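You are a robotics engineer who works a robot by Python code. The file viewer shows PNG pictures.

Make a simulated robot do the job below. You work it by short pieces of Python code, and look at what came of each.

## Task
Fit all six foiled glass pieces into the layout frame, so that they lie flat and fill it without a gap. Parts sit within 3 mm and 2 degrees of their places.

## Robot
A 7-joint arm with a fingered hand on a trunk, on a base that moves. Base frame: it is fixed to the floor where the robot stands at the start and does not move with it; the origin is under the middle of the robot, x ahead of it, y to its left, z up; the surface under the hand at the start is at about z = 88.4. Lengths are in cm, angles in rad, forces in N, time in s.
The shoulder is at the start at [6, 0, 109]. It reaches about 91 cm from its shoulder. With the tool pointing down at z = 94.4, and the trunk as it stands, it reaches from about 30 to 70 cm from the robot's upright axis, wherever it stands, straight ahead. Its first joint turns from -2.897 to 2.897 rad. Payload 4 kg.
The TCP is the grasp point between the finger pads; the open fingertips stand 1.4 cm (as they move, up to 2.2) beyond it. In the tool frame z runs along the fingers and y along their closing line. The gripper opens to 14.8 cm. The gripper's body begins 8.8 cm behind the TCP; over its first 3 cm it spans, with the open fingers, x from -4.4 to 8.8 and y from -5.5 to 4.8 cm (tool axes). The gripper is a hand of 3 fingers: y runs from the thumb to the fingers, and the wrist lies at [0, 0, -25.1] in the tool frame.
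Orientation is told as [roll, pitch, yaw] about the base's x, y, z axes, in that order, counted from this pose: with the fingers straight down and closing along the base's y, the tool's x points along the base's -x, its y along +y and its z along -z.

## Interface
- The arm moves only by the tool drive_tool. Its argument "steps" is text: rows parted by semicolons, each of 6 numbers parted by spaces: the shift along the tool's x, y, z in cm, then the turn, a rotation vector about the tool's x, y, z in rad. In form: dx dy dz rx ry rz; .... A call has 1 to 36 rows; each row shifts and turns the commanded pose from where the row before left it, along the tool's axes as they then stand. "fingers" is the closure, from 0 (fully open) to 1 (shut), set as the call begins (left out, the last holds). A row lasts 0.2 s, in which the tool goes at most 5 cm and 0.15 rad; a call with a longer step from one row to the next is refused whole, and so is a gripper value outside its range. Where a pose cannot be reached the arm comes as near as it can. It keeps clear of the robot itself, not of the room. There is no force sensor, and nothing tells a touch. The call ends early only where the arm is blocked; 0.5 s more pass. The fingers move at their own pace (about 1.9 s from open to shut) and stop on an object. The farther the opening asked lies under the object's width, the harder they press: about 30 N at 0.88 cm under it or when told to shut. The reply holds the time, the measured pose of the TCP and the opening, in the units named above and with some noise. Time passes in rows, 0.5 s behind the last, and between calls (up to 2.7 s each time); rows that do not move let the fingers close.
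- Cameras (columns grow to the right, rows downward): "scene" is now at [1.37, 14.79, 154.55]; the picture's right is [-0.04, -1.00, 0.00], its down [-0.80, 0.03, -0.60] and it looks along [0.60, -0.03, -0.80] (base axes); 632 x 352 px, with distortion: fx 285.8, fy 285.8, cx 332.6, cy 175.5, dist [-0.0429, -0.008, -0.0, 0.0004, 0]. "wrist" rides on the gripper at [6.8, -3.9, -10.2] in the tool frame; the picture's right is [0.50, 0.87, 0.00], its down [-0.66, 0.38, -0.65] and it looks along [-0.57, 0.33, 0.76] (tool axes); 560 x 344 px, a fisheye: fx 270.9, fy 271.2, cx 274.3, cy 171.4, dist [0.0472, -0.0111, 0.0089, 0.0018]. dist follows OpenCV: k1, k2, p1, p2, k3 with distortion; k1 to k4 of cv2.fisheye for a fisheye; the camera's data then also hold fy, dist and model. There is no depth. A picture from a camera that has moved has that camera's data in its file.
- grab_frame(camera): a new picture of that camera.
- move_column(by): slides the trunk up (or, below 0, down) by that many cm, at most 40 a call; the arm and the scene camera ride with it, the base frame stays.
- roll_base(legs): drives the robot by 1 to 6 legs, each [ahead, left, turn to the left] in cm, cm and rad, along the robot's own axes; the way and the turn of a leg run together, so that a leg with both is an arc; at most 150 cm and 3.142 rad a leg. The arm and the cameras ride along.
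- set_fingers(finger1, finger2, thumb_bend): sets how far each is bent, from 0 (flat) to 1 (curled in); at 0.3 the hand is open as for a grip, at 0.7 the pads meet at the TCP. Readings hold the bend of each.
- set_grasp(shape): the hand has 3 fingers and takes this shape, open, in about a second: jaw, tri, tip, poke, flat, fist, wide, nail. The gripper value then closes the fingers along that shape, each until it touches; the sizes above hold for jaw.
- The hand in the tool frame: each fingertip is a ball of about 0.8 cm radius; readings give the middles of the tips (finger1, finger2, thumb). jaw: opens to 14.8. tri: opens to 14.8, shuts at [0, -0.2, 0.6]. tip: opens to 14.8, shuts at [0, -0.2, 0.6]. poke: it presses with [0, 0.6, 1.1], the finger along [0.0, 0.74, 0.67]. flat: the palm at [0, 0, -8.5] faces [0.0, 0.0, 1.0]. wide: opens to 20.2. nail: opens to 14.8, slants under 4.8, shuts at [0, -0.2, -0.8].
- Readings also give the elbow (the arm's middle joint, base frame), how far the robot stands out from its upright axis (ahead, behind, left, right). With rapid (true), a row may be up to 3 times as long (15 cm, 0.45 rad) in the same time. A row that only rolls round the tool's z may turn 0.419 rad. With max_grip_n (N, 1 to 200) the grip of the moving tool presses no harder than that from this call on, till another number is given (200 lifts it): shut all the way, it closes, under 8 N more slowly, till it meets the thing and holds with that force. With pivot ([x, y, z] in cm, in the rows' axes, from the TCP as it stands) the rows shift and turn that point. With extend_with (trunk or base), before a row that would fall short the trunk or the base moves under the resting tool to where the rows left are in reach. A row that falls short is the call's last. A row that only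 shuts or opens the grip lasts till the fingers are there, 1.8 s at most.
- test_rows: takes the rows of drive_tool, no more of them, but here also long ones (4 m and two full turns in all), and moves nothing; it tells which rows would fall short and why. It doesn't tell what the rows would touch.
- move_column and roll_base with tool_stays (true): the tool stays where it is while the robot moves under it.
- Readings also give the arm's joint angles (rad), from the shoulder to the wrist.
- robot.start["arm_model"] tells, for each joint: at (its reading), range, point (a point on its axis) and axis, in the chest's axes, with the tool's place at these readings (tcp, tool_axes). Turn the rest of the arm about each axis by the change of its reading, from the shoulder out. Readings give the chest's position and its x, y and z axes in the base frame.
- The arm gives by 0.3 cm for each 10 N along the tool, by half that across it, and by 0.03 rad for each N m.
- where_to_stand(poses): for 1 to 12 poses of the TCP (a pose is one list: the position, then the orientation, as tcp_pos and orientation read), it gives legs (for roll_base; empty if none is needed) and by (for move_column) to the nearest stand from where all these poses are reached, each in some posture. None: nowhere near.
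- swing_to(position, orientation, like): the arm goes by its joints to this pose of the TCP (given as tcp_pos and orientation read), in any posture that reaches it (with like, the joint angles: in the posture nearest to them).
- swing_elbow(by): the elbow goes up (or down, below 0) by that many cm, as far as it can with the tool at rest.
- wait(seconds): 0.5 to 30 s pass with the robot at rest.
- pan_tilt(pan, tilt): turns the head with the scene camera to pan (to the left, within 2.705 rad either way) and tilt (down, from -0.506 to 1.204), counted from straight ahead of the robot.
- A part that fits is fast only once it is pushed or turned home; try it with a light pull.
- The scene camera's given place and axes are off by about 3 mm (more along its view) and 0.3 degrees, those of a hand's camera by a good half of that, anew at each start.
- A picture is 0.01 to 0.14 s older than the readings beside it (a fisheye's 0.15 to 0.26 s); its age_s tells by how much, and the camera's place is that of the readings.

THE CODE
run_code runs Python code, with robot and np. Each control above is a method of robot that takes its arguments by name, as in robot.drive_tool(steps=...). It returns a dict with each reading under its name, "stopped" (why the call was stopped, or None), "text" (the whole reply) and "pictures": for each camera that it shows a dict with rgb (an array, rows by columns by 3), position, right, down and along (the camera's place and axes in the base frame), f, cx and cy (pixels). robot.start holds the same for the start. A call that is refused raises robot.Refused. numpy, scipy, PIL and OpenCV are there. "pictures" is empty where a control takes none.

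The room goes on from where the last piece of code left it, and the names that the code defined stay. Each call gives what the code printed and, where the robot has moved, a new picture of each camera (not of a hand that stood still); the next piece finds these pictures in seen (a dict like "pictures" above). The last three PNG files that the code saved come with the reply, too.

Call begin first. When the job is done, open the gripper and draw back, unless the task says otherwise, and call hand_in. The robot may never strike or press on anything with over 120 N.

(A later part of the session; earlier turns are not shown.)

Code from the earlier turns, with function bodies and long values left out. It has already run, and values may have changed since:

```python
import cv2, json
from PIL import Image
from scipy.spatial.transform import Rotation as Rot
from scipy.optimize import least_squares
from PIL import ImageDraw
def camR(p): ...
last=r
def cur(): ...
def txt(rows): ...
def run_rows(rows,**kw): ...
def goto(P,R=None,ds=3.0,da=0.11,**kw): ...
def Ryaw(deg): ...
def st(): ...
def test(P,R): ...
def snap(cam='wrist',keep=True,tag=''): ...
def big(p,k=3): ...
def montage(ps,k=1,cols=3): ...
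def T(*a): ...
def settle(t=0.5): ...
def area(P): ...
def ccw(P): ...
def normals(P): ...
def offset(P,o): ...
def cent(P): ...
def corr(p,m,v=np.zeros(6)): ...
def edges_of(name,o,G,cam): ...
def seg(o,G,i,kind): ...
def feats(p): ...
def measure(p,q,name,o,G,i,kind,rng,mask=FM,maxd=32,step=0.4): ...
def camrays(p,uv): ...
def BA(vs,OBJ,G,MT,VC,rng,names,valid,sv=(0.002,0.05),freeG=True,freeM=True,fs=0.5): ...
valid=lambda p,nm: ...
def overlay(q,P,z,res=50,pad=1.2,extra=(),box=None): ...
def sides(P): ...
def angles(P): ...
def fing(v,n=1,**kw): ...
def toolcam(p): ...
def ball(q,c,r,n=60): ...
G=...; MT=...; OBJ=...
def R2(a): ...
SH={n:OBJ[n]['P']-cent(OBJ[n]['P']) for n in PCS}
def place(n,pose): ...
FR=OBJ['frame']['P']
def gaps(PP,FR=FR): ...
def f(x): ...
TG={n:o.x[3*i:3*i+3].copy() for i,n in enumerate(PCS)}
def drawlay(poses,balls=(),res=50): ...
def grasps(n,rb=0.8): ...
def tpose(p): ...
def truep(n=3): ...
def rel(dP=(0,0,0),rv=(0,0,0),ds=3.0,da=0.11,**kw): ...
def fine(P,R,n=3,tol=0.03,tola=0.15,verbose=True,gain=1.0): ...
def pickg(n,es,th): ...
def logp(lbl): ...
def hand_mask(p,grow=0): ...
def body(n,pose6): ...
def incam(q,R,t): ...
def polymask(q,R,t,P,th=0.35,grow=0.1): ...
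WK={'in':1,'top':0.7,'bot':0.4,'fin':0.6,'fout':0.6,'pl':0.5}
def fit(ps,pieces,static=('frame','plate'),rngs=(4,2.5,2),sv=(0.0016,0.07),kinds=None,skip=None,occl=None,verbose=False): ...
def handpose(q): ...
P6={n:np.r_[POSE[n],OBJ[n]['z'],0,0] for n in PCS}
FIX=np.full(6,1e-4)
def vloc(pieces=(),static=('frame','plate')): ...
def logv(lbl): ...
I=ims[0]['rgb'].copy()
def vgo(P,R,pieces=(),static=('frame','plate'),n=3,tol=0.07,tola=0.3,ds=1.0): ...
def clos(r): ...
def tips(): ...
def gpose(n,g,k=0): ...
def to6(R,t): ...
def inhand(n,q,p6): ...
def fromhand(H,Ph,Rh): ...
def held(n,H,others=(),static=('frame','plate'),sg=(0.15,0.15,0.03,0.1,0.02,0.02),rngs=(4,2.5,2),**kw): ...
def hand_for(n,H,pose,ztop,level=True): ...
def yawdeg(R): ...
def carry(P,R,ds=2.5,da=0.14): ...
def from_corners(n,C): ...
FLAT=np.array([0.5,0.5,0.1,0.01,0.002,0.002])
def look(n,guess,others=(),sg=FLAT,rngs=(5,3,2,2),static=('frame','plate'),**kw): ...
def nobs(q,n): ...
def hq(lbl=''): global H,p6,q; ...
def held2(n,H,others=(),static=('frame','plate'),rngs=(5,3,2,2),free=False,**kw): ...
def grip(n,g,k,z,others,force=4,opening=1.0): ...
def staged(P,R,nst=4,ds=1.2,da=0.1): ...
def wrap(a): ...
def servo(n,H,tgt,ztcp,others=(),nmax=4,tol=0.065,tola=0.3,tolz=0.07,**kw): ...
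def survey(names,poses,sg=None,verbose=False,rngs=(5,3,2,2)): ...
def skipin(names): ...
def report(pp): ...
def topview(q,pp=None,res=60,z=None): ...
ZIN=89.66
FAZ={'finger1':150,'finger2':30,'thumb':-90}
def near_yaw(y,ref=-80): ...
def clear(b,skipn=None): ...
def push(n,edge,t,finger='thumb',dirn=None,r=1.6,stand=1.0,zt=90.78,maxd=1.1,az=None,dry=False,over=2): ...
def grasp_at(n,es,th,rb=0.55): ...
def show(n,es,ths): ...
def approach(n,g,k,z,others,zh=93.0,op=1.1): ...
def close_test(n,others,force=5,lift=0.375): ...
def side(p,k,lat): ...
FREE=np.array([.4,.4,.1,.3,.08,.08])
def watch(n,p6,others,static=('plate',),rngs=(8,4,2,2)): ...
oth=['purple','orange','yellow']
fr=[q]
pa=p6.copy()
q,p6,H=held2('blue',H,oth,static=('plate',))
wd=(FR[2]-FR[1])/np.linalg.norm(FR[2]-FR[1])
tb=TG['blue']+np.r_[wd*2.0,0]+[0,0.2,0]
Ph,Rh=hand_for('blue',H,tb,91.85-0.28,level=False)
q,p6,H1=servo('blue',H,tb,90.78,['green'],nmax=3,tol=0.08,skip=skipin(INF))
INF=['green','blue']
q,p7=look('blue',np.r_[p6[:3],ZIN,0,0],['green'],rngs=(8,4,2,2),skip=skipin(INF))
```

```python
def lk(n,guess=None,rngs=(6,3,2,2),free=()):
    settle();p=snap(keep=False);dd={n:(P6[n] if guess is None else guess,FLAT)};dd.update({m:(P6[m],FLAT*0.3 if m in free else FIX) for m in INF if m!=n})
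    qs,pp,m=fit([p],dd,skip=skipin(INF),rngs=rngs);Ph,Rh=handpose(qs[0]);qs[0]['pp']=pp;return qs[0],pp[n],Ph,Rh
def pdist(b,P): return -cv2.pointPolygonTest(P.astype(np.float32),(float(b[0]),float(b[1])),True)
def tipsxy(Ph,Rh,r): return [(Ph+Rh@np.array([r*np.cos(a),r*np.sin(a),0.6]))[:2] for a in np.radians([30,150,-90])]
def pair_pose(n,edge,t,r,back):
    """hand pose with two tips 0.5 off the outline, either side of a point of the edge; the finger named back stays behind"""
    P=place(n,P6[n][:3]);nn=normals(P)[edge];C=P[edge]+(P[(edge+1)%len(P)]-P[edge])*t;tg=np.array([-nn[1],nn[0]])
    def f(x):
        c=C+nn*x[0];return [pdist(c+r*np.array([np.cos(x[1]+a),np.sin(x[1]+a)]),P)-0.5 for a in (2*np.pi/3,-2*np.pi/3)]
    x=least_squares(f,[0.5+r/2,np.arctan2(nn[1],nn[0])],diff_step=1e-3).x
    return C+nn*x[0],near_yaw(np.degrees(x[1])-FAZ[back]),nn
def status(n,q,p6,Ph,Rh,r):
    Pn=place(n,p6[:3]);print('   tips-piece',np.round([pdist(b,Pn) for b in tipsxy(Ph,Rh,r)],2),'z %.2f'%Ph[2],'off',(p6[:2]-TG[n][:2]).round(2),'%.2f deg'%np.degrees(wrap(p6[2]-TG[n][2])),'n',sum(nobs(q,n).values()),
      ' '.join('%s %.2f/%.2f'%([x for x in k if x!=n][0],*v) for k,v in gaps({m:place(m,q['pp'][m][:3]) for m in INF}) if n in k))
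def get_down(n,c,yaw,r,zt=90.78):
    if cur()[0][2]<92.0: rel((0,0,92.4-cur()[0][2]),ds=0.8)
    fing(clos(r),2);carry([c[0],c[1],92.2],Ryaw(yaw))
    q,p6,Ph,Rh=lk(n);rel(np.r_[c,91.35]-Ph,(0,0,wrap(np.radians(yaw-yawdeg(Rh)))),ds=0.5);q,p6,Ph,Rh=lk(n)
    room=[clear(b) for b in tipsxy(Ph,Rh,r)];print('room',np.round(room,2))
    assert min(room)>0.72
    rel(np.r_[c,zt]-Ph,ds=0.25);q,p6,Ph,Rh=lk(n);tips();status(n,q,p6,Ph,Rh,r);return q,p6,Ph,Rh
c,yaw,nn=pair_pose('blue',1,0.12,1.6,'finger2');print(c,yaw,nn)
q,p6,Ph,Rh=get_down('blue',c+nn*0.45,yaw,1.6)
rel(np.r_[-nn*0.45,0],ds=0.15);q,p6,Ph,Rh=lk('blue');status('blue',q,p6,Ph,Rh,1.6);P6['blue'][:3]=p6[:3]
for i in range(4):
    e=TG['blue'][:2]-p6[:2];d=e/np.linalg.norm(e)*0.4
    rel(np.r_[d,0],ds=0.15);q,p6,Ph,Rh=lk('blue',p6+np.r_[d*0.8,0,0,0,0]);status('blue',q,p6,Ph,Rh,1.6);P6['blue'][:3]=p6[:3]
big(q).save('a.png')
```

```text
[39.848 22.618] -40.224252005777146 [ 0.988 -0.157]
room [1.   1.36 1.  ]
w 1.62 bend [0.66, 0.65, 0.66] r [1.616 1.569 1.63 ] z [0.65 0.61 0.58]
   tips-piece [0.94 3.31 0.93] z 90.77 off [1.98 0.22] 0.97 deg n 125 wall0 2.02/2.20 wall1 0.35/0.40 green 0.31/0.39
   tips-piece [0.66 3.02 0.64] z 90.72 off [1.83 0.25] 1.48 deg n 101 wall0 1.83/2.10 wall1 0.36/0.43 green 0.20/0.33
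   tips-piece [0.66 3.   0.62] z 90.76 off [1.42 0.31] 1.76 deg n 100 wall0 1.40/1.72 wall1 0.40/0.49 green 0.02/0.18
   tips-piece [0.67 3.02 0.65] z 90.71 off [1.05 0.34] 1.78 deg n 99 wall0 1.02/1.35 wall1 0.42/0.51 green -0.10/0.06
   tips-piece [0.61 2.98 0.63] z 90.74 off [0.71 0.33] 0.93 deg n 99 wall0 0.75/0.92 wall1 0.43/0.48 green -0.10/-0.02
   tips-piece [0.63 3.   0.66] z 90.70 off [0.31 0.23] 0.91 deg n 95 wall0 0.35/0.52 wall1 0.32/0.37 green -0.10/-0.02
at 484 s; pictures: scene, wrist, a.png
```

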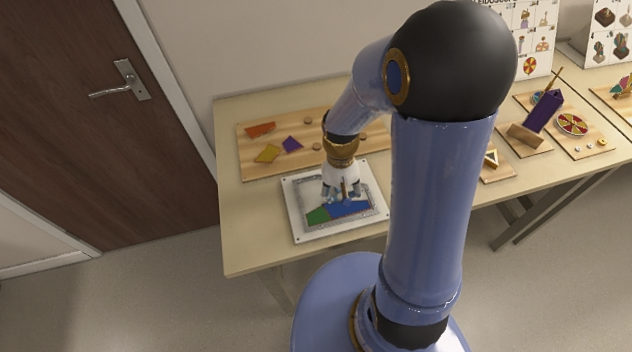

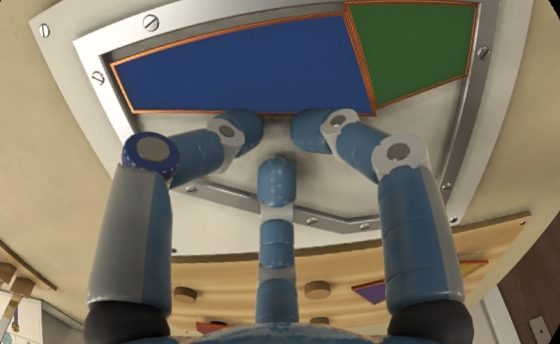

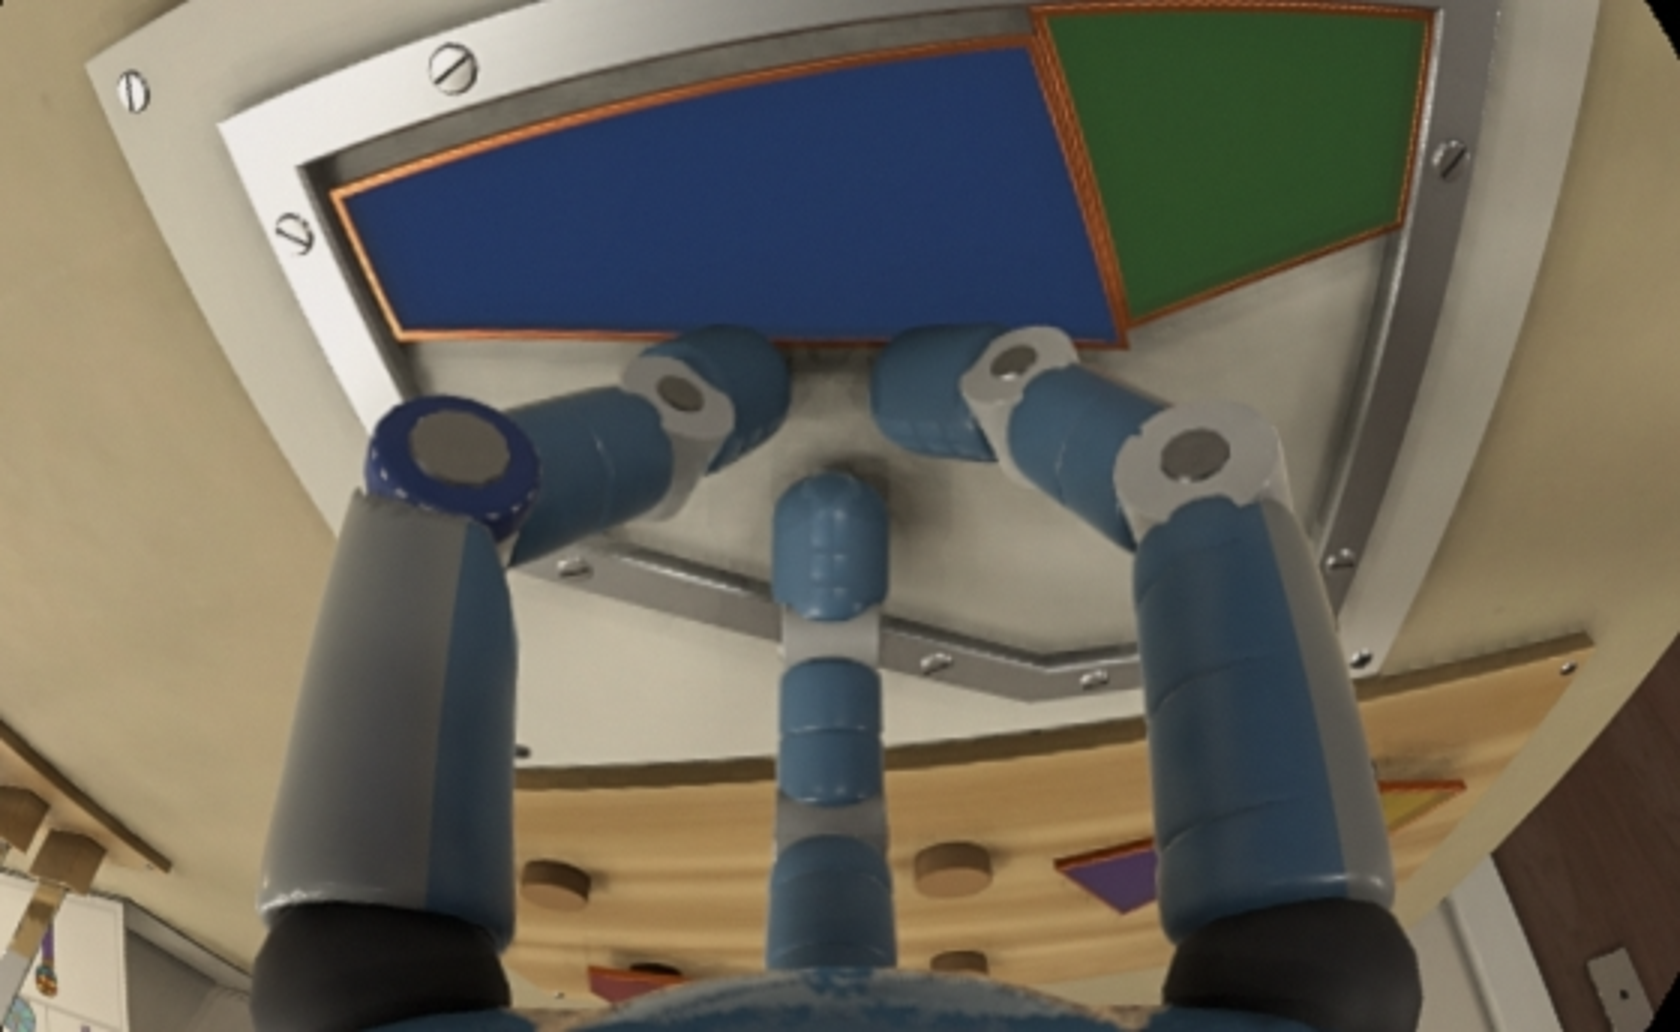

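```python
def creep(n,d,r,nmax=6,step=0.125,lim=0.5,rz=0):
    global q,p6,Ph,Rh
    d=np.array(d,float);d/=np.linalg.norm(d)
    for i in range(nmax):
        rel(np.r_[d*step,0],(0,0,np.radians(rz) if i==0 else 0),ds=0.125);q,p6,Ph,Rh=lk(n,p6);status(n,q,p6,Ph,Rh,r);P6[n][:3]=p6[:3]
        Pn=place(n,p6[:3])
        if min(pdist(b,Pn) for b in tipsxy(Ph,Rh,r))<lim: break
creep('blue',(-1,-0.35),1.6,nmax=6,lim=0.55,rz=-0.5)
big(q).save('a.png')
```

```text
tips-piece [0.66 3.02 0.67] z 90.71 off [0.19 0.23] 0.52 deg n 99 wall0 0.26/0.36 wall1 0.33/0.37 green -0.10/-0.06
   tips-piece [0.64 3.01 0.66] z 90.76 off [0.1 0.2] 0.57 deg n 99 wall0 0.16/0.27 wall1 0.30/0.34 green -0.09/-0.05
   tips-piece [0.64 3.01 0.67] z 90.73 off [-0.02  0.18] 0.49 deg n 100 wall0 0.06/0.15 wall1 0.28/0.31 green -0.09/-0.06
   tips-piece [0.6  2.97 0.64] z 90.73 off [-0.08  0.15] 0.46 deg n 99 wall0 -0.00/0.08 wall1 0.25/0.28 green -0.08/-0.05
   tips-piece [0.57 2.95 0.62] z 90.72 off [-0.1   0.17] 0.17 deg n 97 wall0 -0.01/0.02 wall1 0.28/0.30 green -0.08/-0.08
   tips-piece [0.49 2.87 0.55] z 90.80 off [-0.1   0.18] 0.12 deg n 101 wall0 0.00/0.02 wall1 0.29/0.30 green -0.08/-0.08
at 491 s; pictures: scene, wrist, a.png
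```

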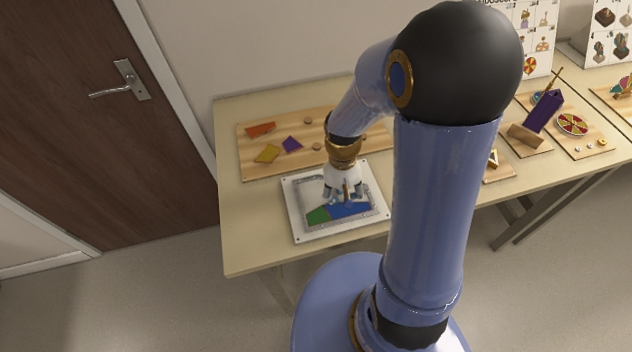

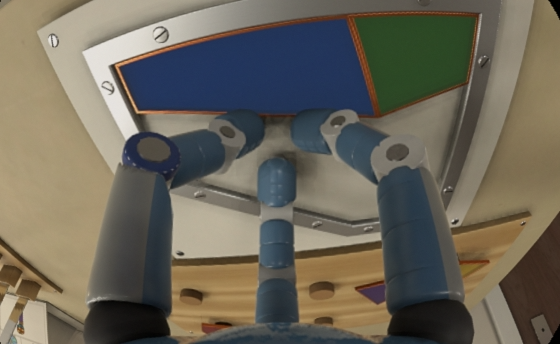

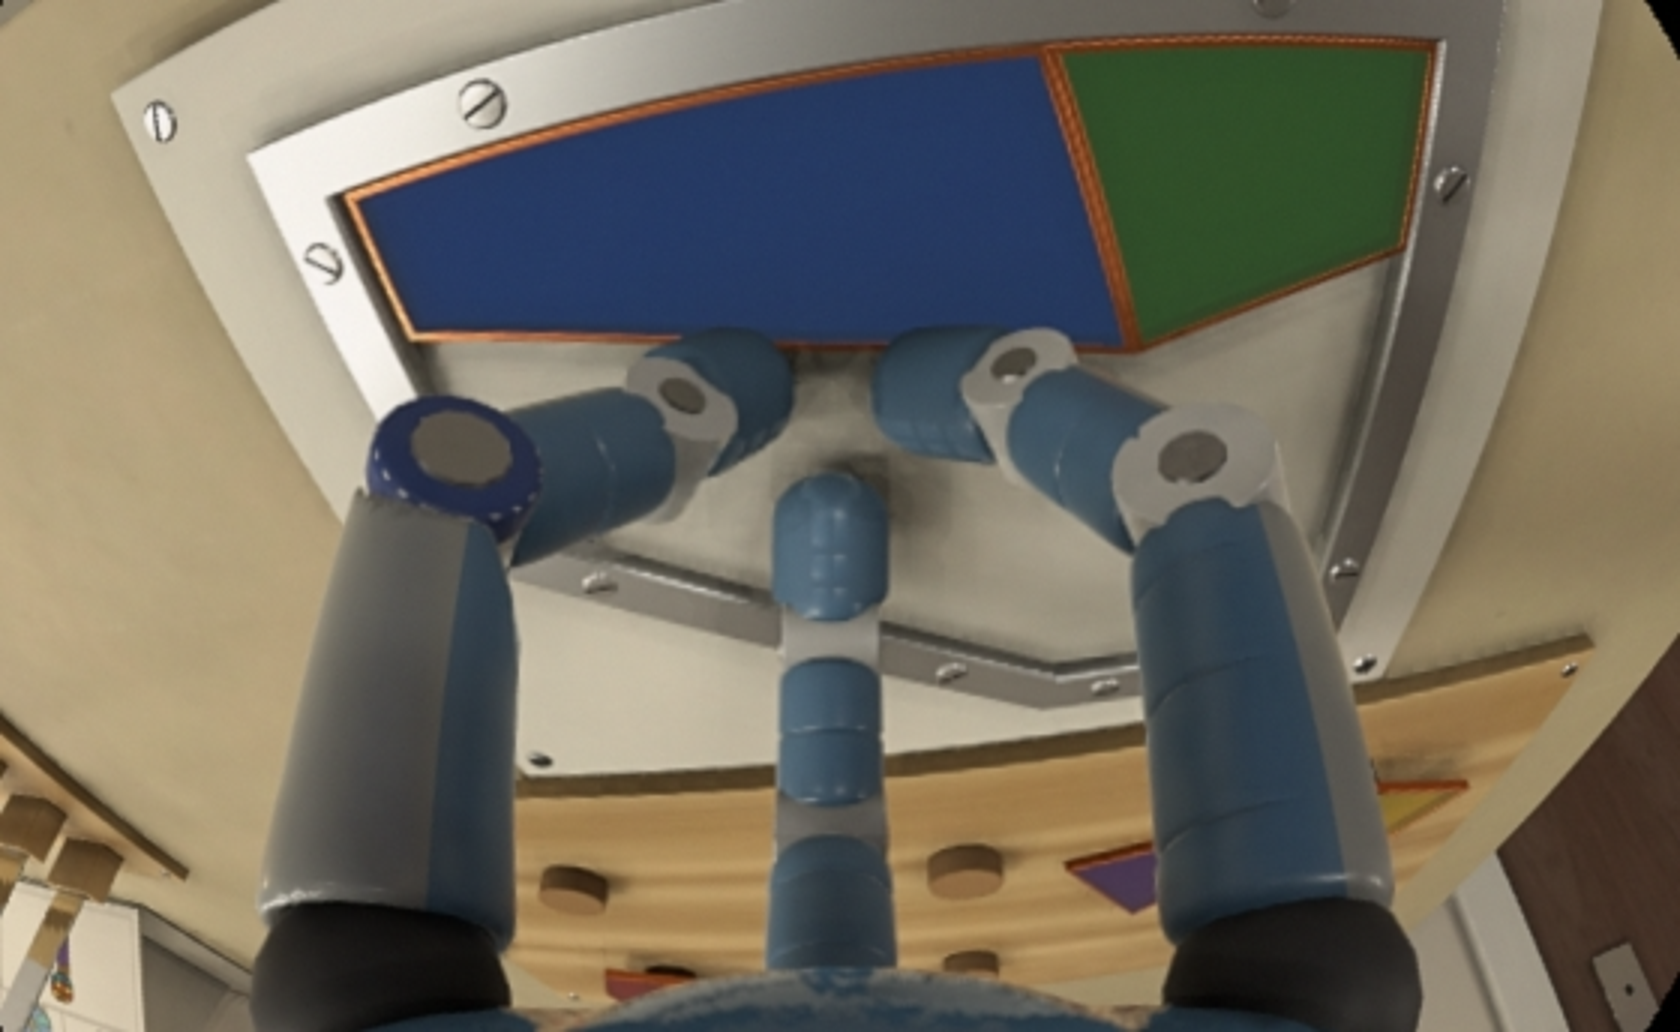

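```python
rel((0.5,0,0),ds=0.25);rel((0,0,1.2),ds=0.6)
c=P6['blue'][:2]+[0.2,0.8]
fing(clos(1.3),2);goto([c[0],c[1],91.7],Ryaw(-40),ds=1)
def touch_down(n,c,ztouch,over=0.13):
    global q,p6,Ph,Rh
    q,p6,Ph,Rh=lk(n);rel(np.r_[c,ztouch+0.3]-Ph,ds=0.25);q,p6,Ph,Rh=lk(n);z0=Ph[2];cz=0
    for i in range(7):
        rel((0,0,-0.125));cz-=0.125;q,p6,Ph,Rh=lk(n);print('   cmd %.2f z %.2f'%(z0+cz,Ph[2]))
        if z0+cz<ztouch-over or Ph[2]-(z0+cz)>0.2: break
touch_down('blue',c,91.04,0.1);status('blue',q,p6,Ph,Rh,1.3);print(Ph)
for i in range(3):
    rel((0,-0.125,0));q,p6,Ph,Rh=lk('blue');status('blue',q,p6,Ph,Rh,1.3);print(Ph)
    if p6[1]-TG['blue'][1]<0.06: break
big(q).save('a.png');rel((0,0,1),ds=0.5);q,p6,Ph,Rh=lk('blue');status('blue',q,p6,Ph,Rh,1.3);P6['blue'][:3]=p6[:3]
```

```text
cmd 91.16 z 91.15
   cmd 91.03 z 91.15
   cmd 90.91 z 91.10
   tips-piece [-1.88 -0.72 -1.53] z 91.10 off [-0.08  0.15] 0.21 deg n 44 wall0 0.01/0.05 wall1 0.26/0.27 green -0.06/-0.05
[34.37  22.194 91.103]
   tips-piece [-1.89 -0.7  -1.54] z 91.11 off [-0.09  0.16] 0.21 deg n 44 wall0 0.01/0.04 wall1 0.27/0.29 green -0.08/-0.07
[34.376 22.195 91.108]
   tips-piece [-1.85 -0.71 -1.5 ] z 91.07 off [-0.09  0.16] 0.27 deg n 45 wall0 0.01/0.05 wall1 0.27/0.29 green -0.08/-0.06
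[34.335 22.056 91.066]
   tips-piece [-1.92 -0.62 -1.57] z 91.09 off [-0.09  0.17] 0.20 deg n 45 wall0 0.00/0.04 wall1 0.27/0.29 green -0.08/-0.07
[34.396 21.955 91.091]
   tips-piece [-1.87 -0.66 -1.52] z 91.88 off [-0.08  0.15] 0.19 deg n 52 wall0 0.01/0.05 wall1 0.26/0.28 green -0.06/-0.05
at 505 s; pictures: scene, wrist, a.png
```

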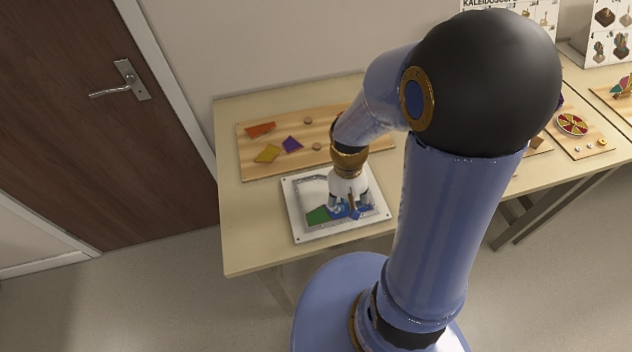

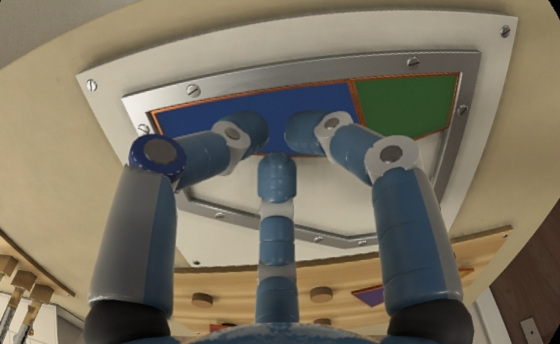

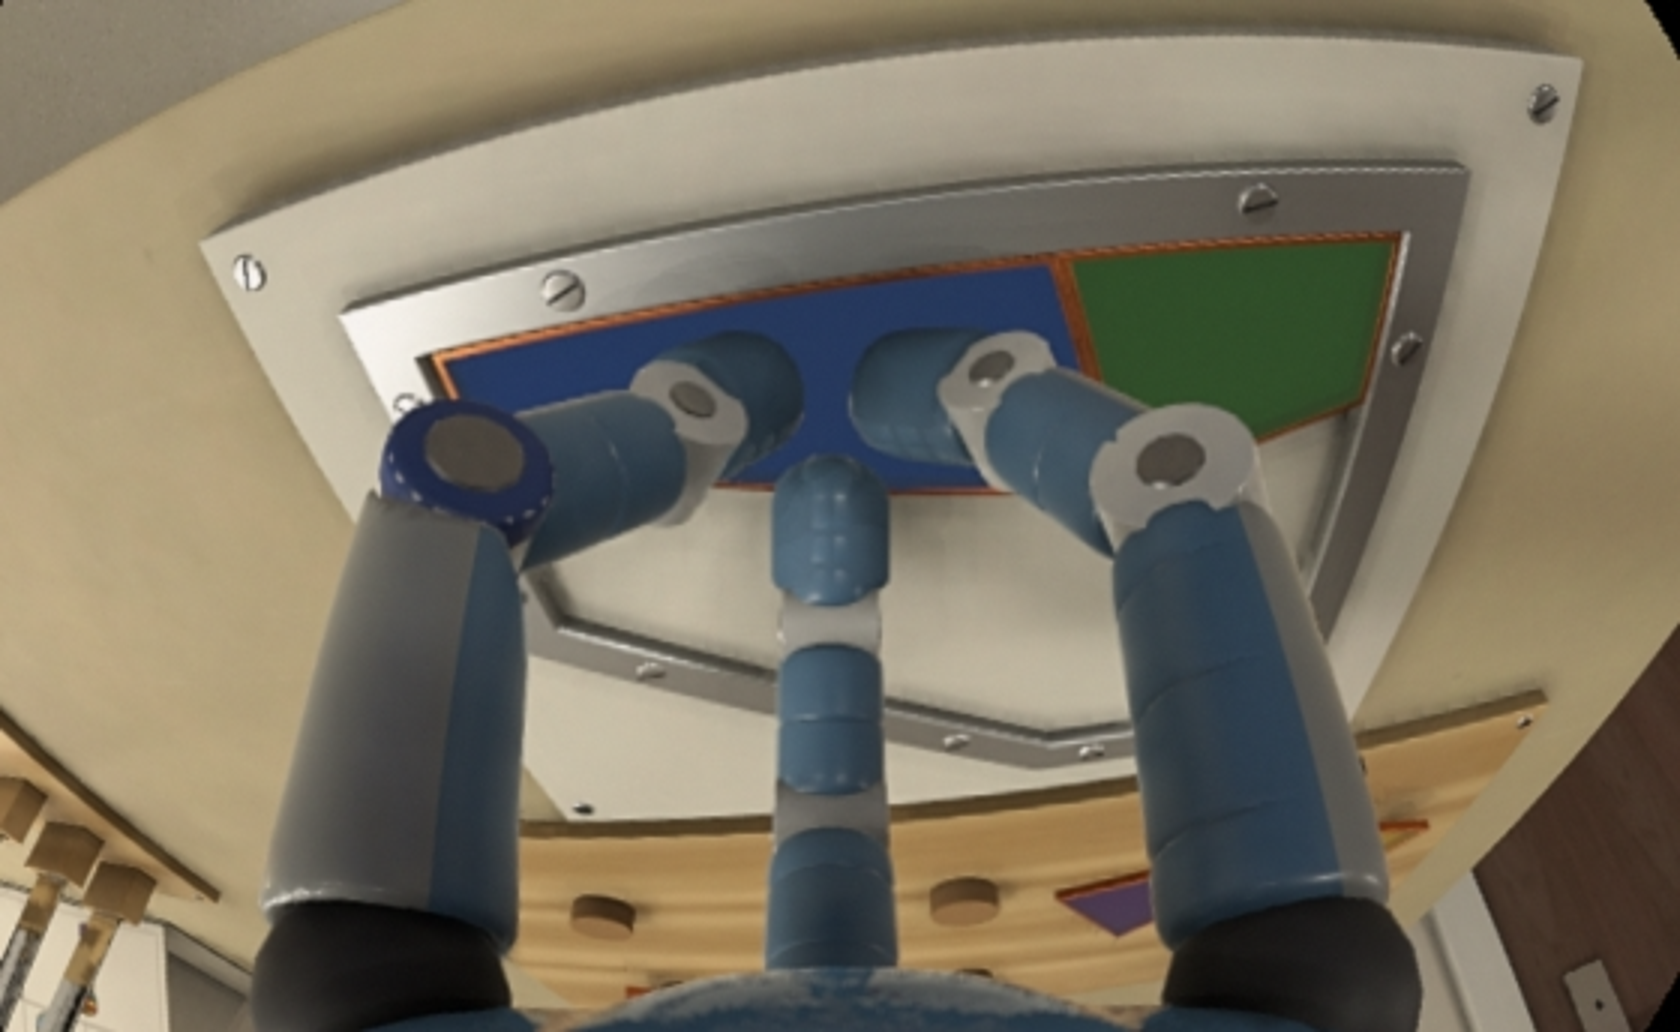

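```python
def grasp_jaw(n,e2,e1,s=0.0,rb=0.65):
    P=SH[n];nr=normals(P);a=np.arctan2(-nr[e2][1],-nr[e2][0]);u=-nr[e2];v=np.array([-u[1],u[0]])
    # centre c = s*v + k*u ; thumb at c+r*u ; fingers at c-r/2*u +- .866 r v
    A=np.array([[-1,0.5],[nr[e1]@u,nr[e1]@u]]);b=np.array([P[e2]@nr[e2]+rb,P[e1]@nr[e1]+rb-s*(nr[e1]@v)])
    k,r=np.linalg.solve(A,b);c=s*v+k*u;T_=[c+r*u,c-r/2*u+.866*r*v,c-r/2*u-.866*r*v];out=[]
    for t,e in zip(T_,(e1,e2,e2)):
        d=P[(e+1)%len(P)]-P[e];L=np.linalg.norm(d);x=(t-P[e])@d/L;out.append((round(x,1),round(L-x,1)))
    print(n,'r %.2f'%r,'c',c,'margins',out,'bary',np.linalg.solve(np.r_[np.array(T_).T,np.ones((1,3))],[0,0,1]).round(2))
    return dict(th=np.degrees(a)%360,c=c,r=r)
for s_ in(-0.5,0,0.5): go=grasp_jaw('orange',2,0,s_)
go=grasp_jaw('orange',2,0,0.0);print(gpose('orange',go,-3))
rel((0,0,2.5),ds=1)
q=approach('orange',go,-3,90.70,['purple','yellow'],zh=92.5,op=1.3);st()
```

```text
orange r 3.62 c [0.692 0.526] margins [(np.float64(2.6), np.float64(6.0)), (np.float64(2.4), np.float64(7.3)), (np.float64(8.7), np.float64(1.1))] bary [0.46 0.35 0.19]
orange r 3.51 c [0.762 0.028] margins [(np.float64(3.1), np.float64(5.5)), (np.float64(2.0), np.float64(7.8)), (np.float64(8.1), np.float64(1.7))] bary [0.48 0.26 0.26]
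orange r 3.41 c [ 0.832 -0.47 ] margins [(np.float64(3.6), np.float64(5.0)), (np.float64(1.6), np.float64(8.2)), (np.float64(7.5), np.float64(2.3))] bary [0.49 0.17 0.34]
orange r 3.51 c [0.762 0.028] margins [(np.float64(3.1), np.float64(5.5)), (np.float64(2.0), np.float64(7.8)), (np.float64(8.1), np.float64(1.7))] bary [0.48 0.26 0.26]
(array([69.46 , 38.376]), np.float64(-87.88497938433238))
to [69.46  38.376] -87.88497938433238
  look orange [68.768 38.395] yaw 0.49 z 90.30 tilt [0. 0.] | hand [69.559 38.473 93.639] -87.85 fit 0.23
{(0, 'top'): 31, (1, 'top'): 7, (2, 'top'): 36, (3, 'bot'): 18} moved [0.07  0.047 0.008]
  err [-0.014  0.022 -0.125] [-0.299  0.182  0.022] fit 0.41
  err [ 0.058 -0.07  -0.061] [-0.35   0.273  0.083] fit 0.76
  err [-0.017  0.056 -0.026] [ 0.101  0.133 -0.019] fit 0.69
t 516.3 tcp [69.5, 38.27, 90.77] ori(deg) [  0.    -0.17 -87.89] w 7.93 q [-0.227, 1.229, 0.089, 0.487, -0.086, 1.429, 0.23]
at 516 s; pictures: scene, wrist, a.png
```

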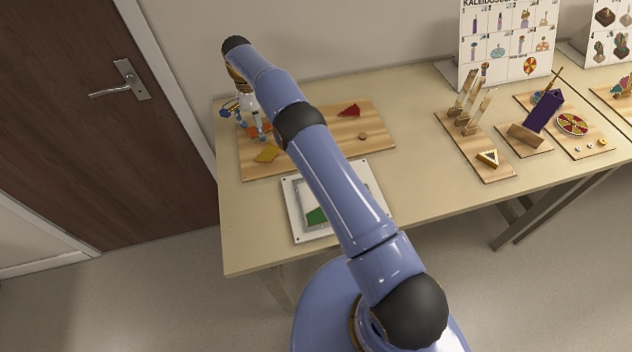

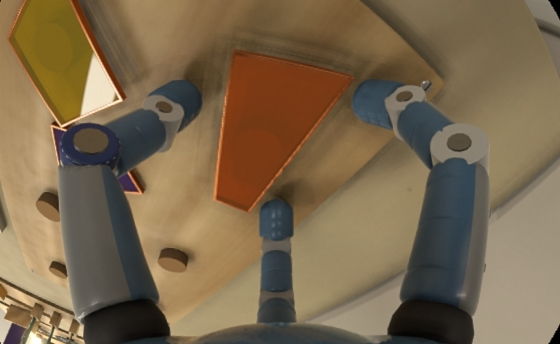

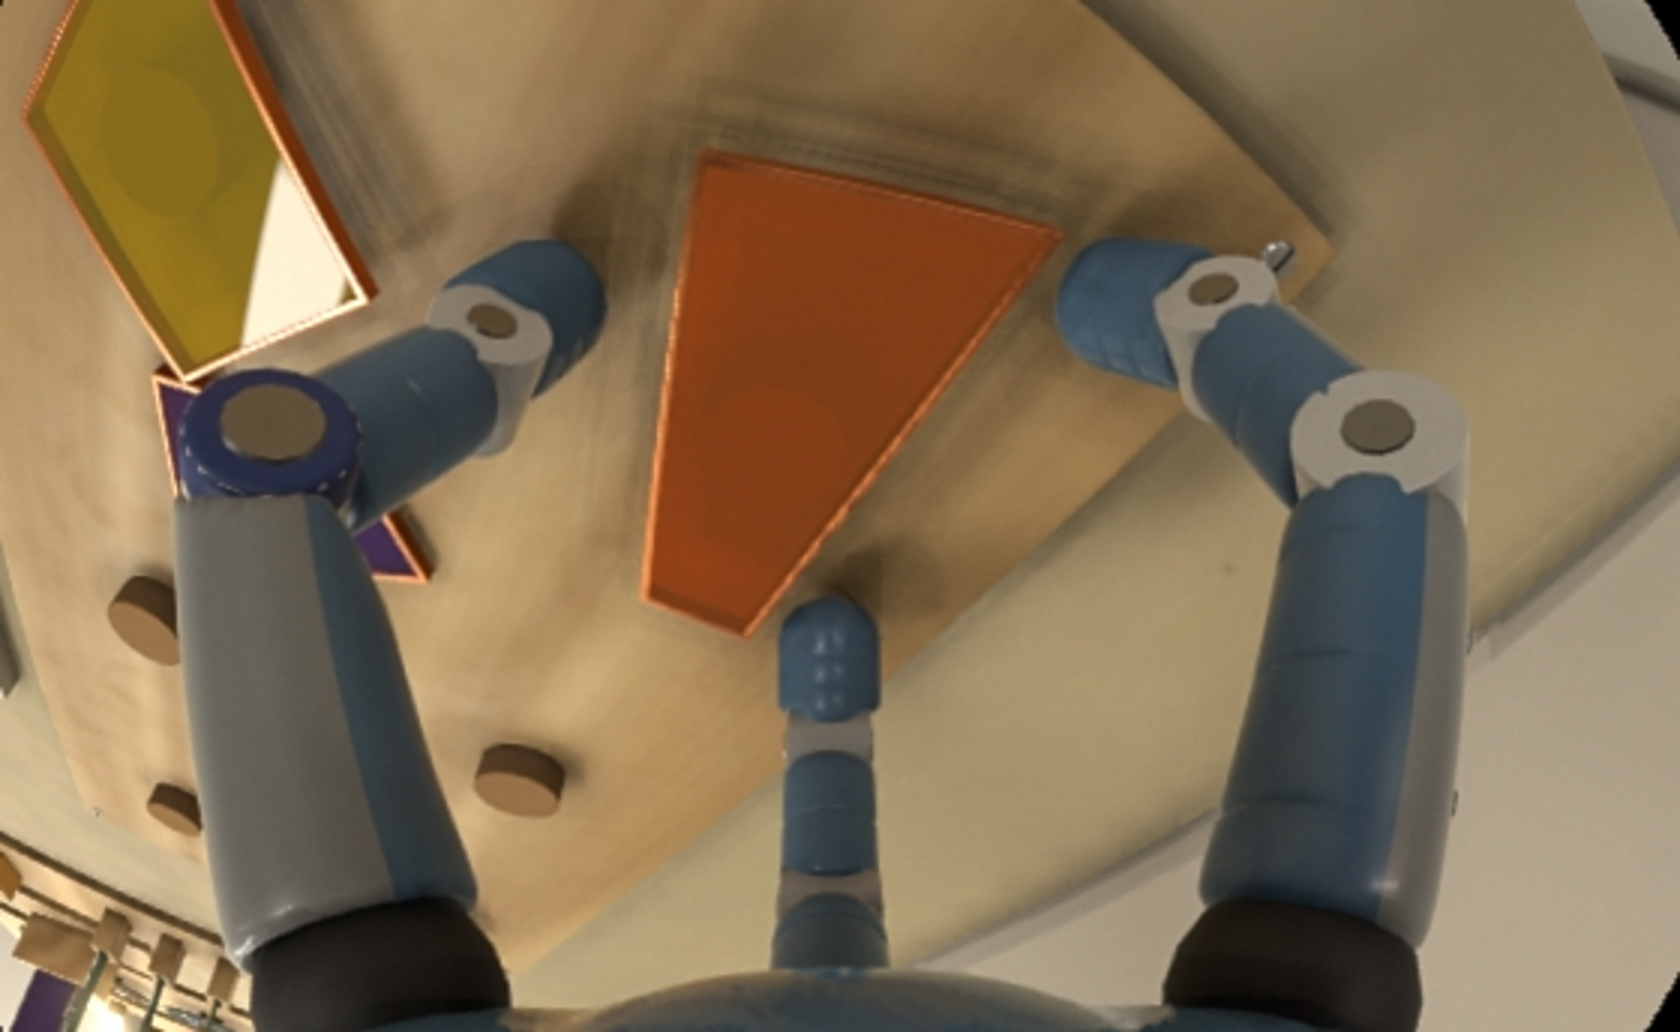

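```python
p=snap(keep=False)
qs,pp,m=fit([p],{'orange':(P6['orange'],FLAT),'yellow':(P6['yellow'],FLAT),'purple':(P6['purple'],FLAT)},('plate',),verbose=True)
for n in pp: print(n,pp[n]-P6[n])
print(handpose(qs[0])[0],qs[0]['vc'])
overlay(qs[0],place('orange',pp['orange'][:3]),pp['orange'][3],90).save('a.png')
```

```text
0 orange 0 top 31 med -0.25 mad 0.21
    0 orange 1 top 7 med 0.80 mad 0.28
    0 orange 2 top 25 med -0.33 mad 0.26
    0 orange 3 bot 18 med 0.06 mad 0.35
    0 yellow 1 in 15 med 0.14 mad 0.09
    0 yellow 1 top 20 med 0.14 mad 0.60
    0 yellow 2 in 12 med -0.11 mad 0.27
    0 yellow 2 top 3 med 1.20 mad 0.40
    0 yellow 3 in 19 med 1.24 mad 0.27
    0 yellow 3 bot 18 med -0.13 mad 0.48
    0 purple 1 in 3 med -0.10 mad 0.01
    0 purple 1 bot 3 med 0.14 mad 1.22
    0 purple 2 in 9 med 0.29 mad 0.09
    0 purple 2 top 12 med -1.33 mad 0.32
orange [-0.007  0.036  0.019 -0.    -0.     0.   ]
yellow [ 0.043 -0.121  0.027  0.001 -0.     0.   ]
purple [-0.024  0.011  0.029 -0.     0.    -0.   ]
[69.455 38.33  90.737] [-0.     0.     0.     0.001 -0.008  0.007]
at 516 s; pictures: a.png
```

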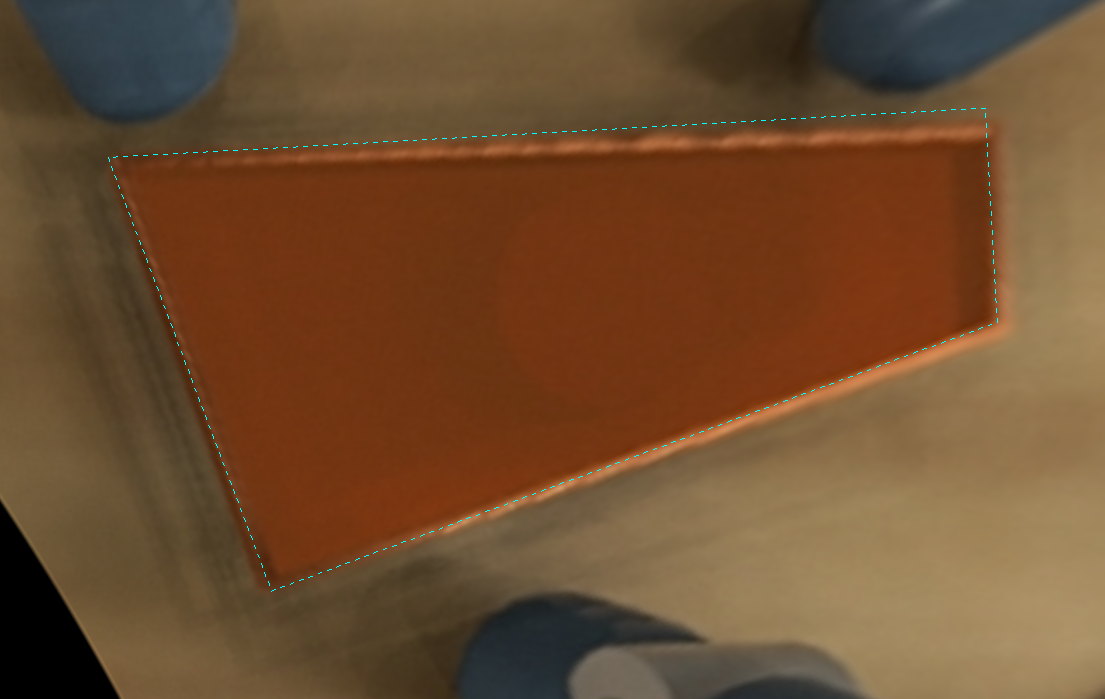

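```python
q0=corr(p,MT)
montage([overlay(q0,place(n,P6[n][:3]),P6[n][3],55,box=(4.5,6)) for n in ['orange','yellow','purple']]+[overlay(qs[0],place(n,pp[n][:3]),pp[n][3],55,box=(4.5,6)) for n in ['orange','yellow','purple']],cols=3).save('a.png')
I=big(p,3);d=ImageDraw.Draw(I)
for o_ in qs[0]['obs']:
    for u,v in (o_[5]+.5)*3-.5: d.ellipse([u-1.5,v-1.5,u+1.5,v+1.5],fill={'in':(0,255,0),'top':(0,255,255),'bot':(255,0,255)}.get(o_[2],(255,0,0)))
I.crop((0,0,1200,700)).save('b.png');print(P6)
```

```text
Traceback (most recent call last):
  File "code64", line 3, in <module>
    montage([overlay(q0,place(n,P6[n][:3]),P6[n][3],55,box=(4.5,6)) for n in ['orange','yellow','purple']]+[overlay(qs[0],place(n,pp[n][:3]),pp[n][3],55,box=(4.5,6)) for n in ['orange','yellow','purple']],cols=3).save('a.png')
    ~~~~~~~^^^^^^^^^^^^^^^^^^^^^^^^^^^^^^^^^^^^^^^^^^^^^^^^^^^^^^^^^^^^^^^^^^^^^^^^^^^^^^^^^^^^^^^^^^^^^^^^^^^^^^^^^^^^^^^^^^^^^^^^^^^^^^^^^^^^^^^^^^^^^^^^^^^^^^^^^^^^^^^^^^^^^^^^^^^^^^^^^^^^^^^^^^^^^^^^^^^^^^^^^
  File "code10", line 5, in montage
    return Image.fromarray(np.vstack([np.hstack(ims[i:i+cols]) for i in range(0,len(ims),cols)]))
                                      ~~~~~~~~~^^^^^^^^^^^^^^^
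ValueError: all the input array dimensions except for the concatenation axis must match exactly, but along dimension 0, the array at index 0 has size 495 and the array at index 2 has size 494
at 516 s; pictures: none, as the robot has not moved
```

```python
def montage(ps,k=1,cols=3):
    ims=[np.array(big(p,k)) if isinstance(p,dict) else np.array(p) for p in ps]
    h=min(i.shape[0] for i in ims);w=min(i.shape[1] for i in ims);ims=[i[:h,:w] for i in ims]
    while len(ims)%cols: ims.append(np.zeros_like(ims[0]))
    return Image.fromarray(np.vstack([np.hstack(ims[i:i+cols]) for i in range(0,len(ims),cols)]))
montage([overlay(q0,place(n,P6[n][:3]),P6[n][3],50,box=(4.5,6)) for n in ['orange','yellow','purple']]+[overlay(qs[0],place(n,pp[n][:3]),pp[n][3],50,box=(4.5,6)) for n in ['orange','yellow','purple']],cols=3).save('a.png')
I=big(p,3);d=ImageDraw.Draw(I)
for o_ in qs[0]['obs']:
    for u,v in (o_[5]+.5)*3-.5: d.ellipse([u-1.5,v-1.5,u+1.5,v+1.5],fill={'in':(0,255,0),'top':(0,255,255),'bot':(255,0,255)}.get(o_[2],(255,0,0)))
I.crop((0,0,1200,700)).save('b.png');print(P6)
```

```text
{'yellow': array([57.986, 37.576,  0.   , 90.303,  0.   ,  0.   ]), 'orange': array([68.698, 38.348,  0.   , 90.304,  0.   ,  0.   ]), 'blue': array([34.156, 21.507,  3.133, 89.664,  0.   , -0.   ]), 'red': array([67.669,  8.486,  0.   , 90.329,  0.   ,  0.   ]), 'green': array([34.327, 29.198,  2.801, 89.66 ,  0.   ,  0.   ]), 'purple': array([60.305, 30.305,  0.   , 89.322,  0.   ,  0.   ])}
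at 516 s; pictures: a.png, b.png
```

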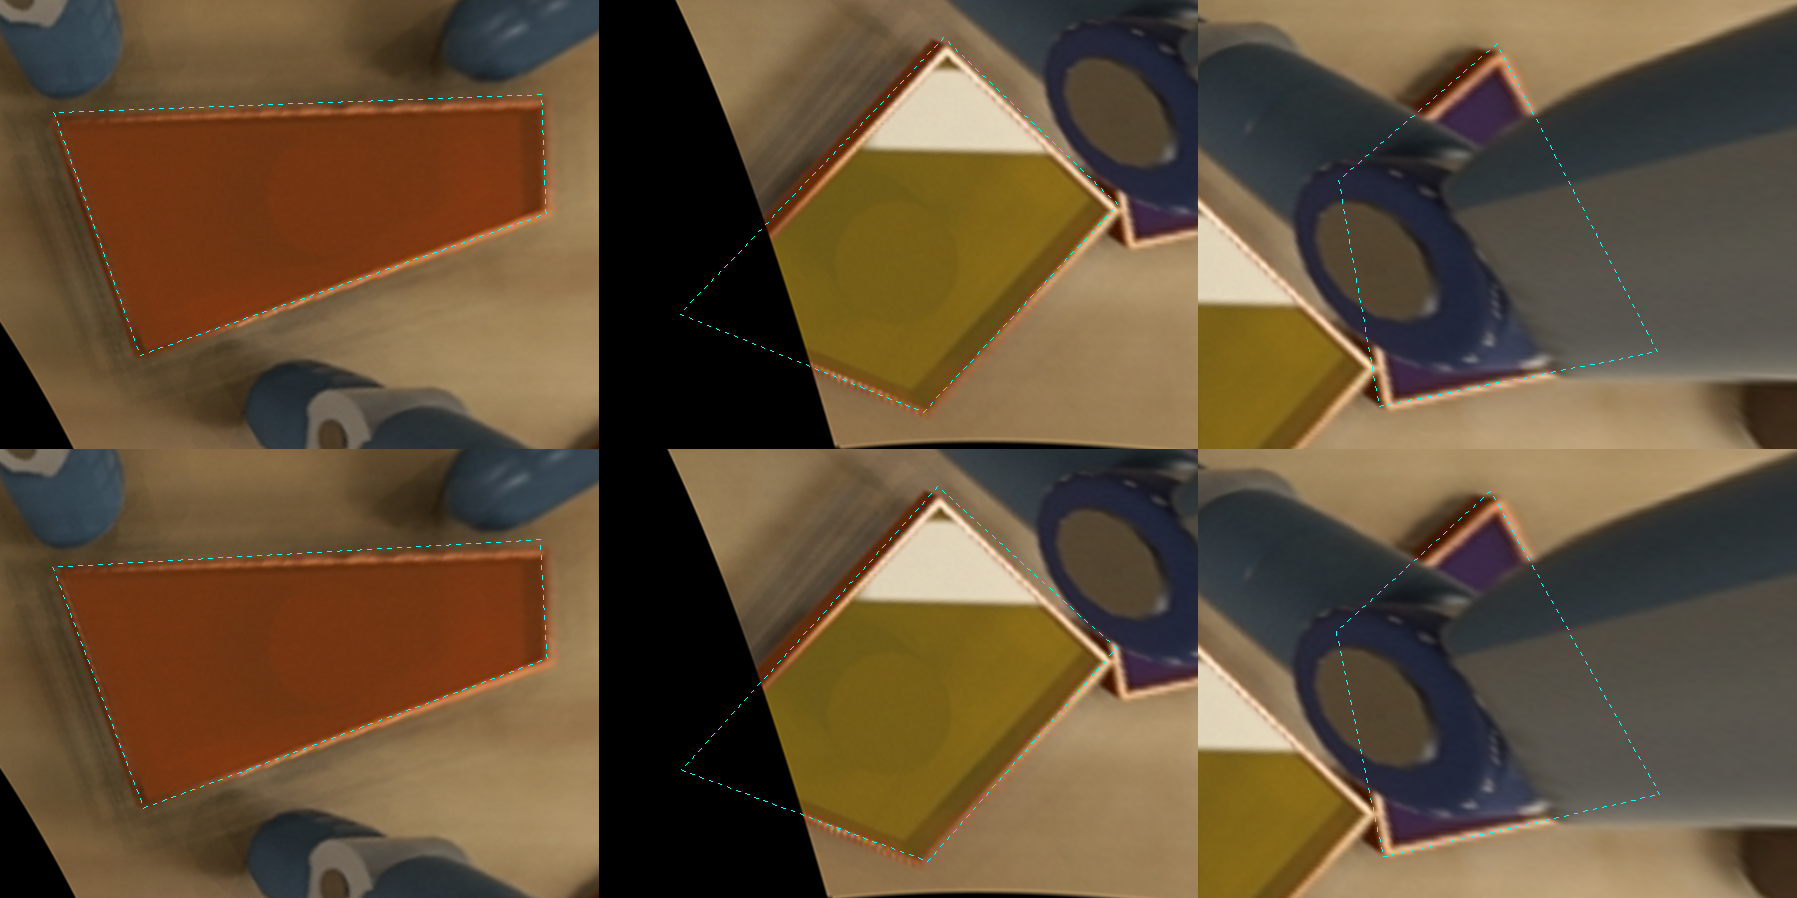

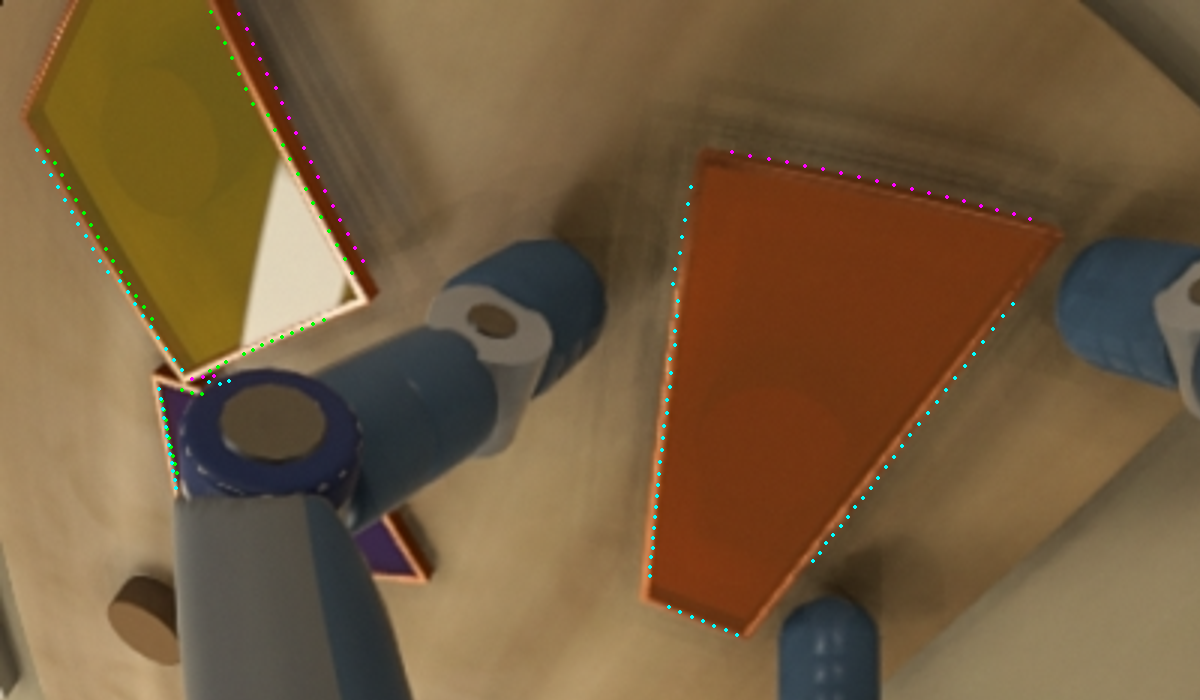

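```python
import inspect
def feats(p):
    if 'F' not in p:
        I=p['rgb'].astype(float); R_,G_,B_=I[...,0]+3,I[...,1]+3,I[...,2]+3
        p['F']=dict(blue=(R_-B_)/255,purple=(R_-B_)/255,green=(R_-G_)/255*1.3,red=(G_+0.5*R_)/255*1.0,yellow=(R_-1.2*G_)/255*2,sil=np.clip(G_/R_,0.62,0.95),lum=I.mean(2)/255,pl=B_/R_*2)
    return p['F']
def fit(ps,pieces,static=('frame','plate'),rngs=(4,2.5,2),sv=(0.0016,0.07),kinds=None,skip=None,occl=None,verbose=False):
    names=list(pieces);NP=len(names);ip=6*len(ps);ib=ip+6*NP
    x=np.r_[np.zeros(ip),np.concatenate([pieces[n][0] for n in names]) if names else [],np.zeros(2*NP*len(ps))]
    x0=x.copy();sg=np.r_[np.tile([sv[0]]*3+[sv[1]]*3,len(ps)),np.concatenate([pieces[n][1] for n in names]) if names else [],np.full(2*NP*len(ps),0.02)]
    CR=[camR(p) for p in ps]
    for p in ps:
        feats(p)
        if 'mask' not in p: p['mask']=hand_mask(p)
    for rng in rngs:
        obs=[];fs=0.5 if rng<=2 else rng/2.5
        for k,p in enumerate(ps):
            q=corr(p,MT,x[6*k:6*k+6]);M0=p['mask'];Mo=M0
            for n in (occl or []): Mo=Mo|polymask(q,*body(n,x[ip+6*names.index(n):][:6]),SH[n])
            for nm in static:
                for i,kind in edges_of(nm,OBJ[nm],G,q['position']):
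                    if skip and skip(nm,i,kind,q): continue
                    uv=measure(p,q,nm,OBJ[nm],G,i,kind,rng,mask=Mo)
                    if len(uv)>=3: obs.append((k,nm,kind,seg(OBJ[nm],G,i,kind),camrays(p,uv),uv,i,None,None))
            for j,nm in enumerate(names):
                c=incam(q,*body(nm,x[ip+6*j:ip+6*j+6]));o=dict(P=SH[nm],z=0.)
                for i,kind in edges_of(nm,o,G,c['position']):
                    if skip and not(occl and nm in occl) and skip(nm,i,kind,q): continue
                    uv=measure(p,c,nm,o,G,i,kind,rng,mask=M0 if (occl and nm in occl) else Mo,step=0.25)
                    if len(uv)>=3: obs.append((k,nm,kind,seg(o,G,i,kind),camrays(p,uv),uv,i,ib+2*(k*NP+j)+(kind!='in'),np.r_[normals(SH[nm])[i],0]))
        def raw(x):
            d=MT+x[:ip].reshape(-1,6);Rs=Rot.from_rotvec(d[:,:3]).as_matrix();B={n:body(n,x[ip+6*j:ip+6*j+6]) for j,n in enumerate(names)};res=[]
            for k,nm,kind,(A,Bb),D,uv,i,jb,nn in obs:
                if nm in B: R,t=B[nm];A=R@(A+nn*x[jb])+t;Bb=R@(Bb+nn*x[jb])+t
                pc=ps[k]['position']+CR[k].T@d[k,3:];a=A-pc;b=Bb-pc
                n=np.array([a[1]*b[2]-a[2]*b[1],a[2]*b[0]-a[0]*b[2],a[0]*b[1]-a[1]*b[0]]);n/=np.sqrt(n@n)
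                res.append(271*(D@(Rs[k].T@CR[k]@n)))
            return res
        def f(x):
            res=[]
            for e,o_ in zip(raw(x),obs):
                e=e*WK[o_[2]];res.append(np.sign(e)*fs*np.sqrt(np.log1p((e/fs)**2)))
            return np.concatenate(res+[(x-x0)/sg])
        o=least_squares(f,x,x_scale=np.minimum(sg,0.1),max_nfev=10);x=o.x
    rs=raw(x)
    if verbose:
        for e,o_ in zip(rs,obs): print('   ',o_[0],o_[1],o_[6],o_[2],len(e),'med %.2f mad %.2f'%(np.median(e),np.median(np.abs(e-np.median(e)))))
        print('   bias',x[ib:])
    qs=[corr(p,MT,x[6*k:6*k+6]) for k,p in enumerate(ps)]
    for k,q in enumerate(qs): q['vc']=x[6*k:6*k+6];q['obs']=[o_ for o_ in obs if o_[0]==k]
    return qs,{n:x[ip+6*j:ip+6*j+6].copy() for j,n in enumerate(names)},(np.median(np.abs(np.concatenate(rs))) if rs else np.nan)
WK['top']=0.5
p=snap(keep=False)
qs,pp,m=fit([p],{'orange':(P6['orange'],FLAT),'yellow':(P6['yellow'],FIX)},('plate',),verbose=True);print(pp['orange']-P6['orange'])
oth=['yellow']
q,p6=watch('orange',P6['orange'],oth);fr=[q]
fing(1.0,1,max_grip_n=4);settle();q,p6=watch('orange',P6['orange'],oth);fr.append(q);qg=q
rel((0,0,0.375),ds=0.125);settle();q,p6=watch('orange',P6['orange']+[0,0,0,0.37,0,0],oth);fr.append(q)
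for i in range(2): settle(2);q,p6=watch('orange',P6['orange']+[0,0,0,0.37,0,0],oth)
fr.append(q);montage([big(p,2).crop((200,0,900,560)) for p in fr],cols=2).save('a.png')
```

```text
0 orange 0 top 31 med 0.24 mad 0.23
    0 orange 1 top 7 med 0.14 mad 0.03
    0 orange 2 top 27 med 0.22 mad 0.12
    0 orange 3 bot 18 med 0.28 mad 0.13
    0 yellow 1 in 17 med 0.24 mad 0.15
    0 yellow 1 top 19 med 0.85 mad 0.68
    0 yellow 2 in 13 med 0.03 mad 0.05
    0 yellow 3 in 17 med 0.47 mad 0.31
    0 yellow 3 bot 19 med -0.22 mad 0.09
   bias [ 0.     0.026  0.024 -0.002]
[-0.183  0.033 -0.     0.001 -0.    -0.   ]
  t 516.3 orange [68.498 38.456] yaw 0.0 z 90.45 tilt [ 0.3 -0.4] hand z 90.69 depth at tips [0.2  0.25 0.27] r [4.73 4.72 4.82] fit 0.24 n 83
  t 518.3 orange [68.614 38.567] yaw 0.1 z 90.45 tilt [ 0.  -0.6] hand z 90.69 depth at tips [0.21 0.22 0.26] r [3.1  3.25 3.38] fit 0.27 n 59
  t 519.7 orange [68.625 38.656] yaw -0.1 z 90.70 tilt [-0.3 -0.4] hand z 90.93 depth at tips [0.21 0.2  0.25] r [3.1  3.29 3.38] fit 0.37 n 59
  t 521.7 orange [68.614 38.646] yaw -0.2 z 90.71 tilt [-0.3 -0.5] hand z 90.93 depth at tips [0.2  0.2  0.25] r [3.1  3.29 3.38] fit 0.36 n 59
  t 523.7 orange [68.612 38.642] yaw -0.3 z 90.71 tilt [-0.4 -0.6] hand z 90.93 depth at tips [0.2  0.18 0.25] r [3.1  3.23 3.38] fit 0.35 n 60
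at 524 s; pictures: scene, wrist, a.png
```

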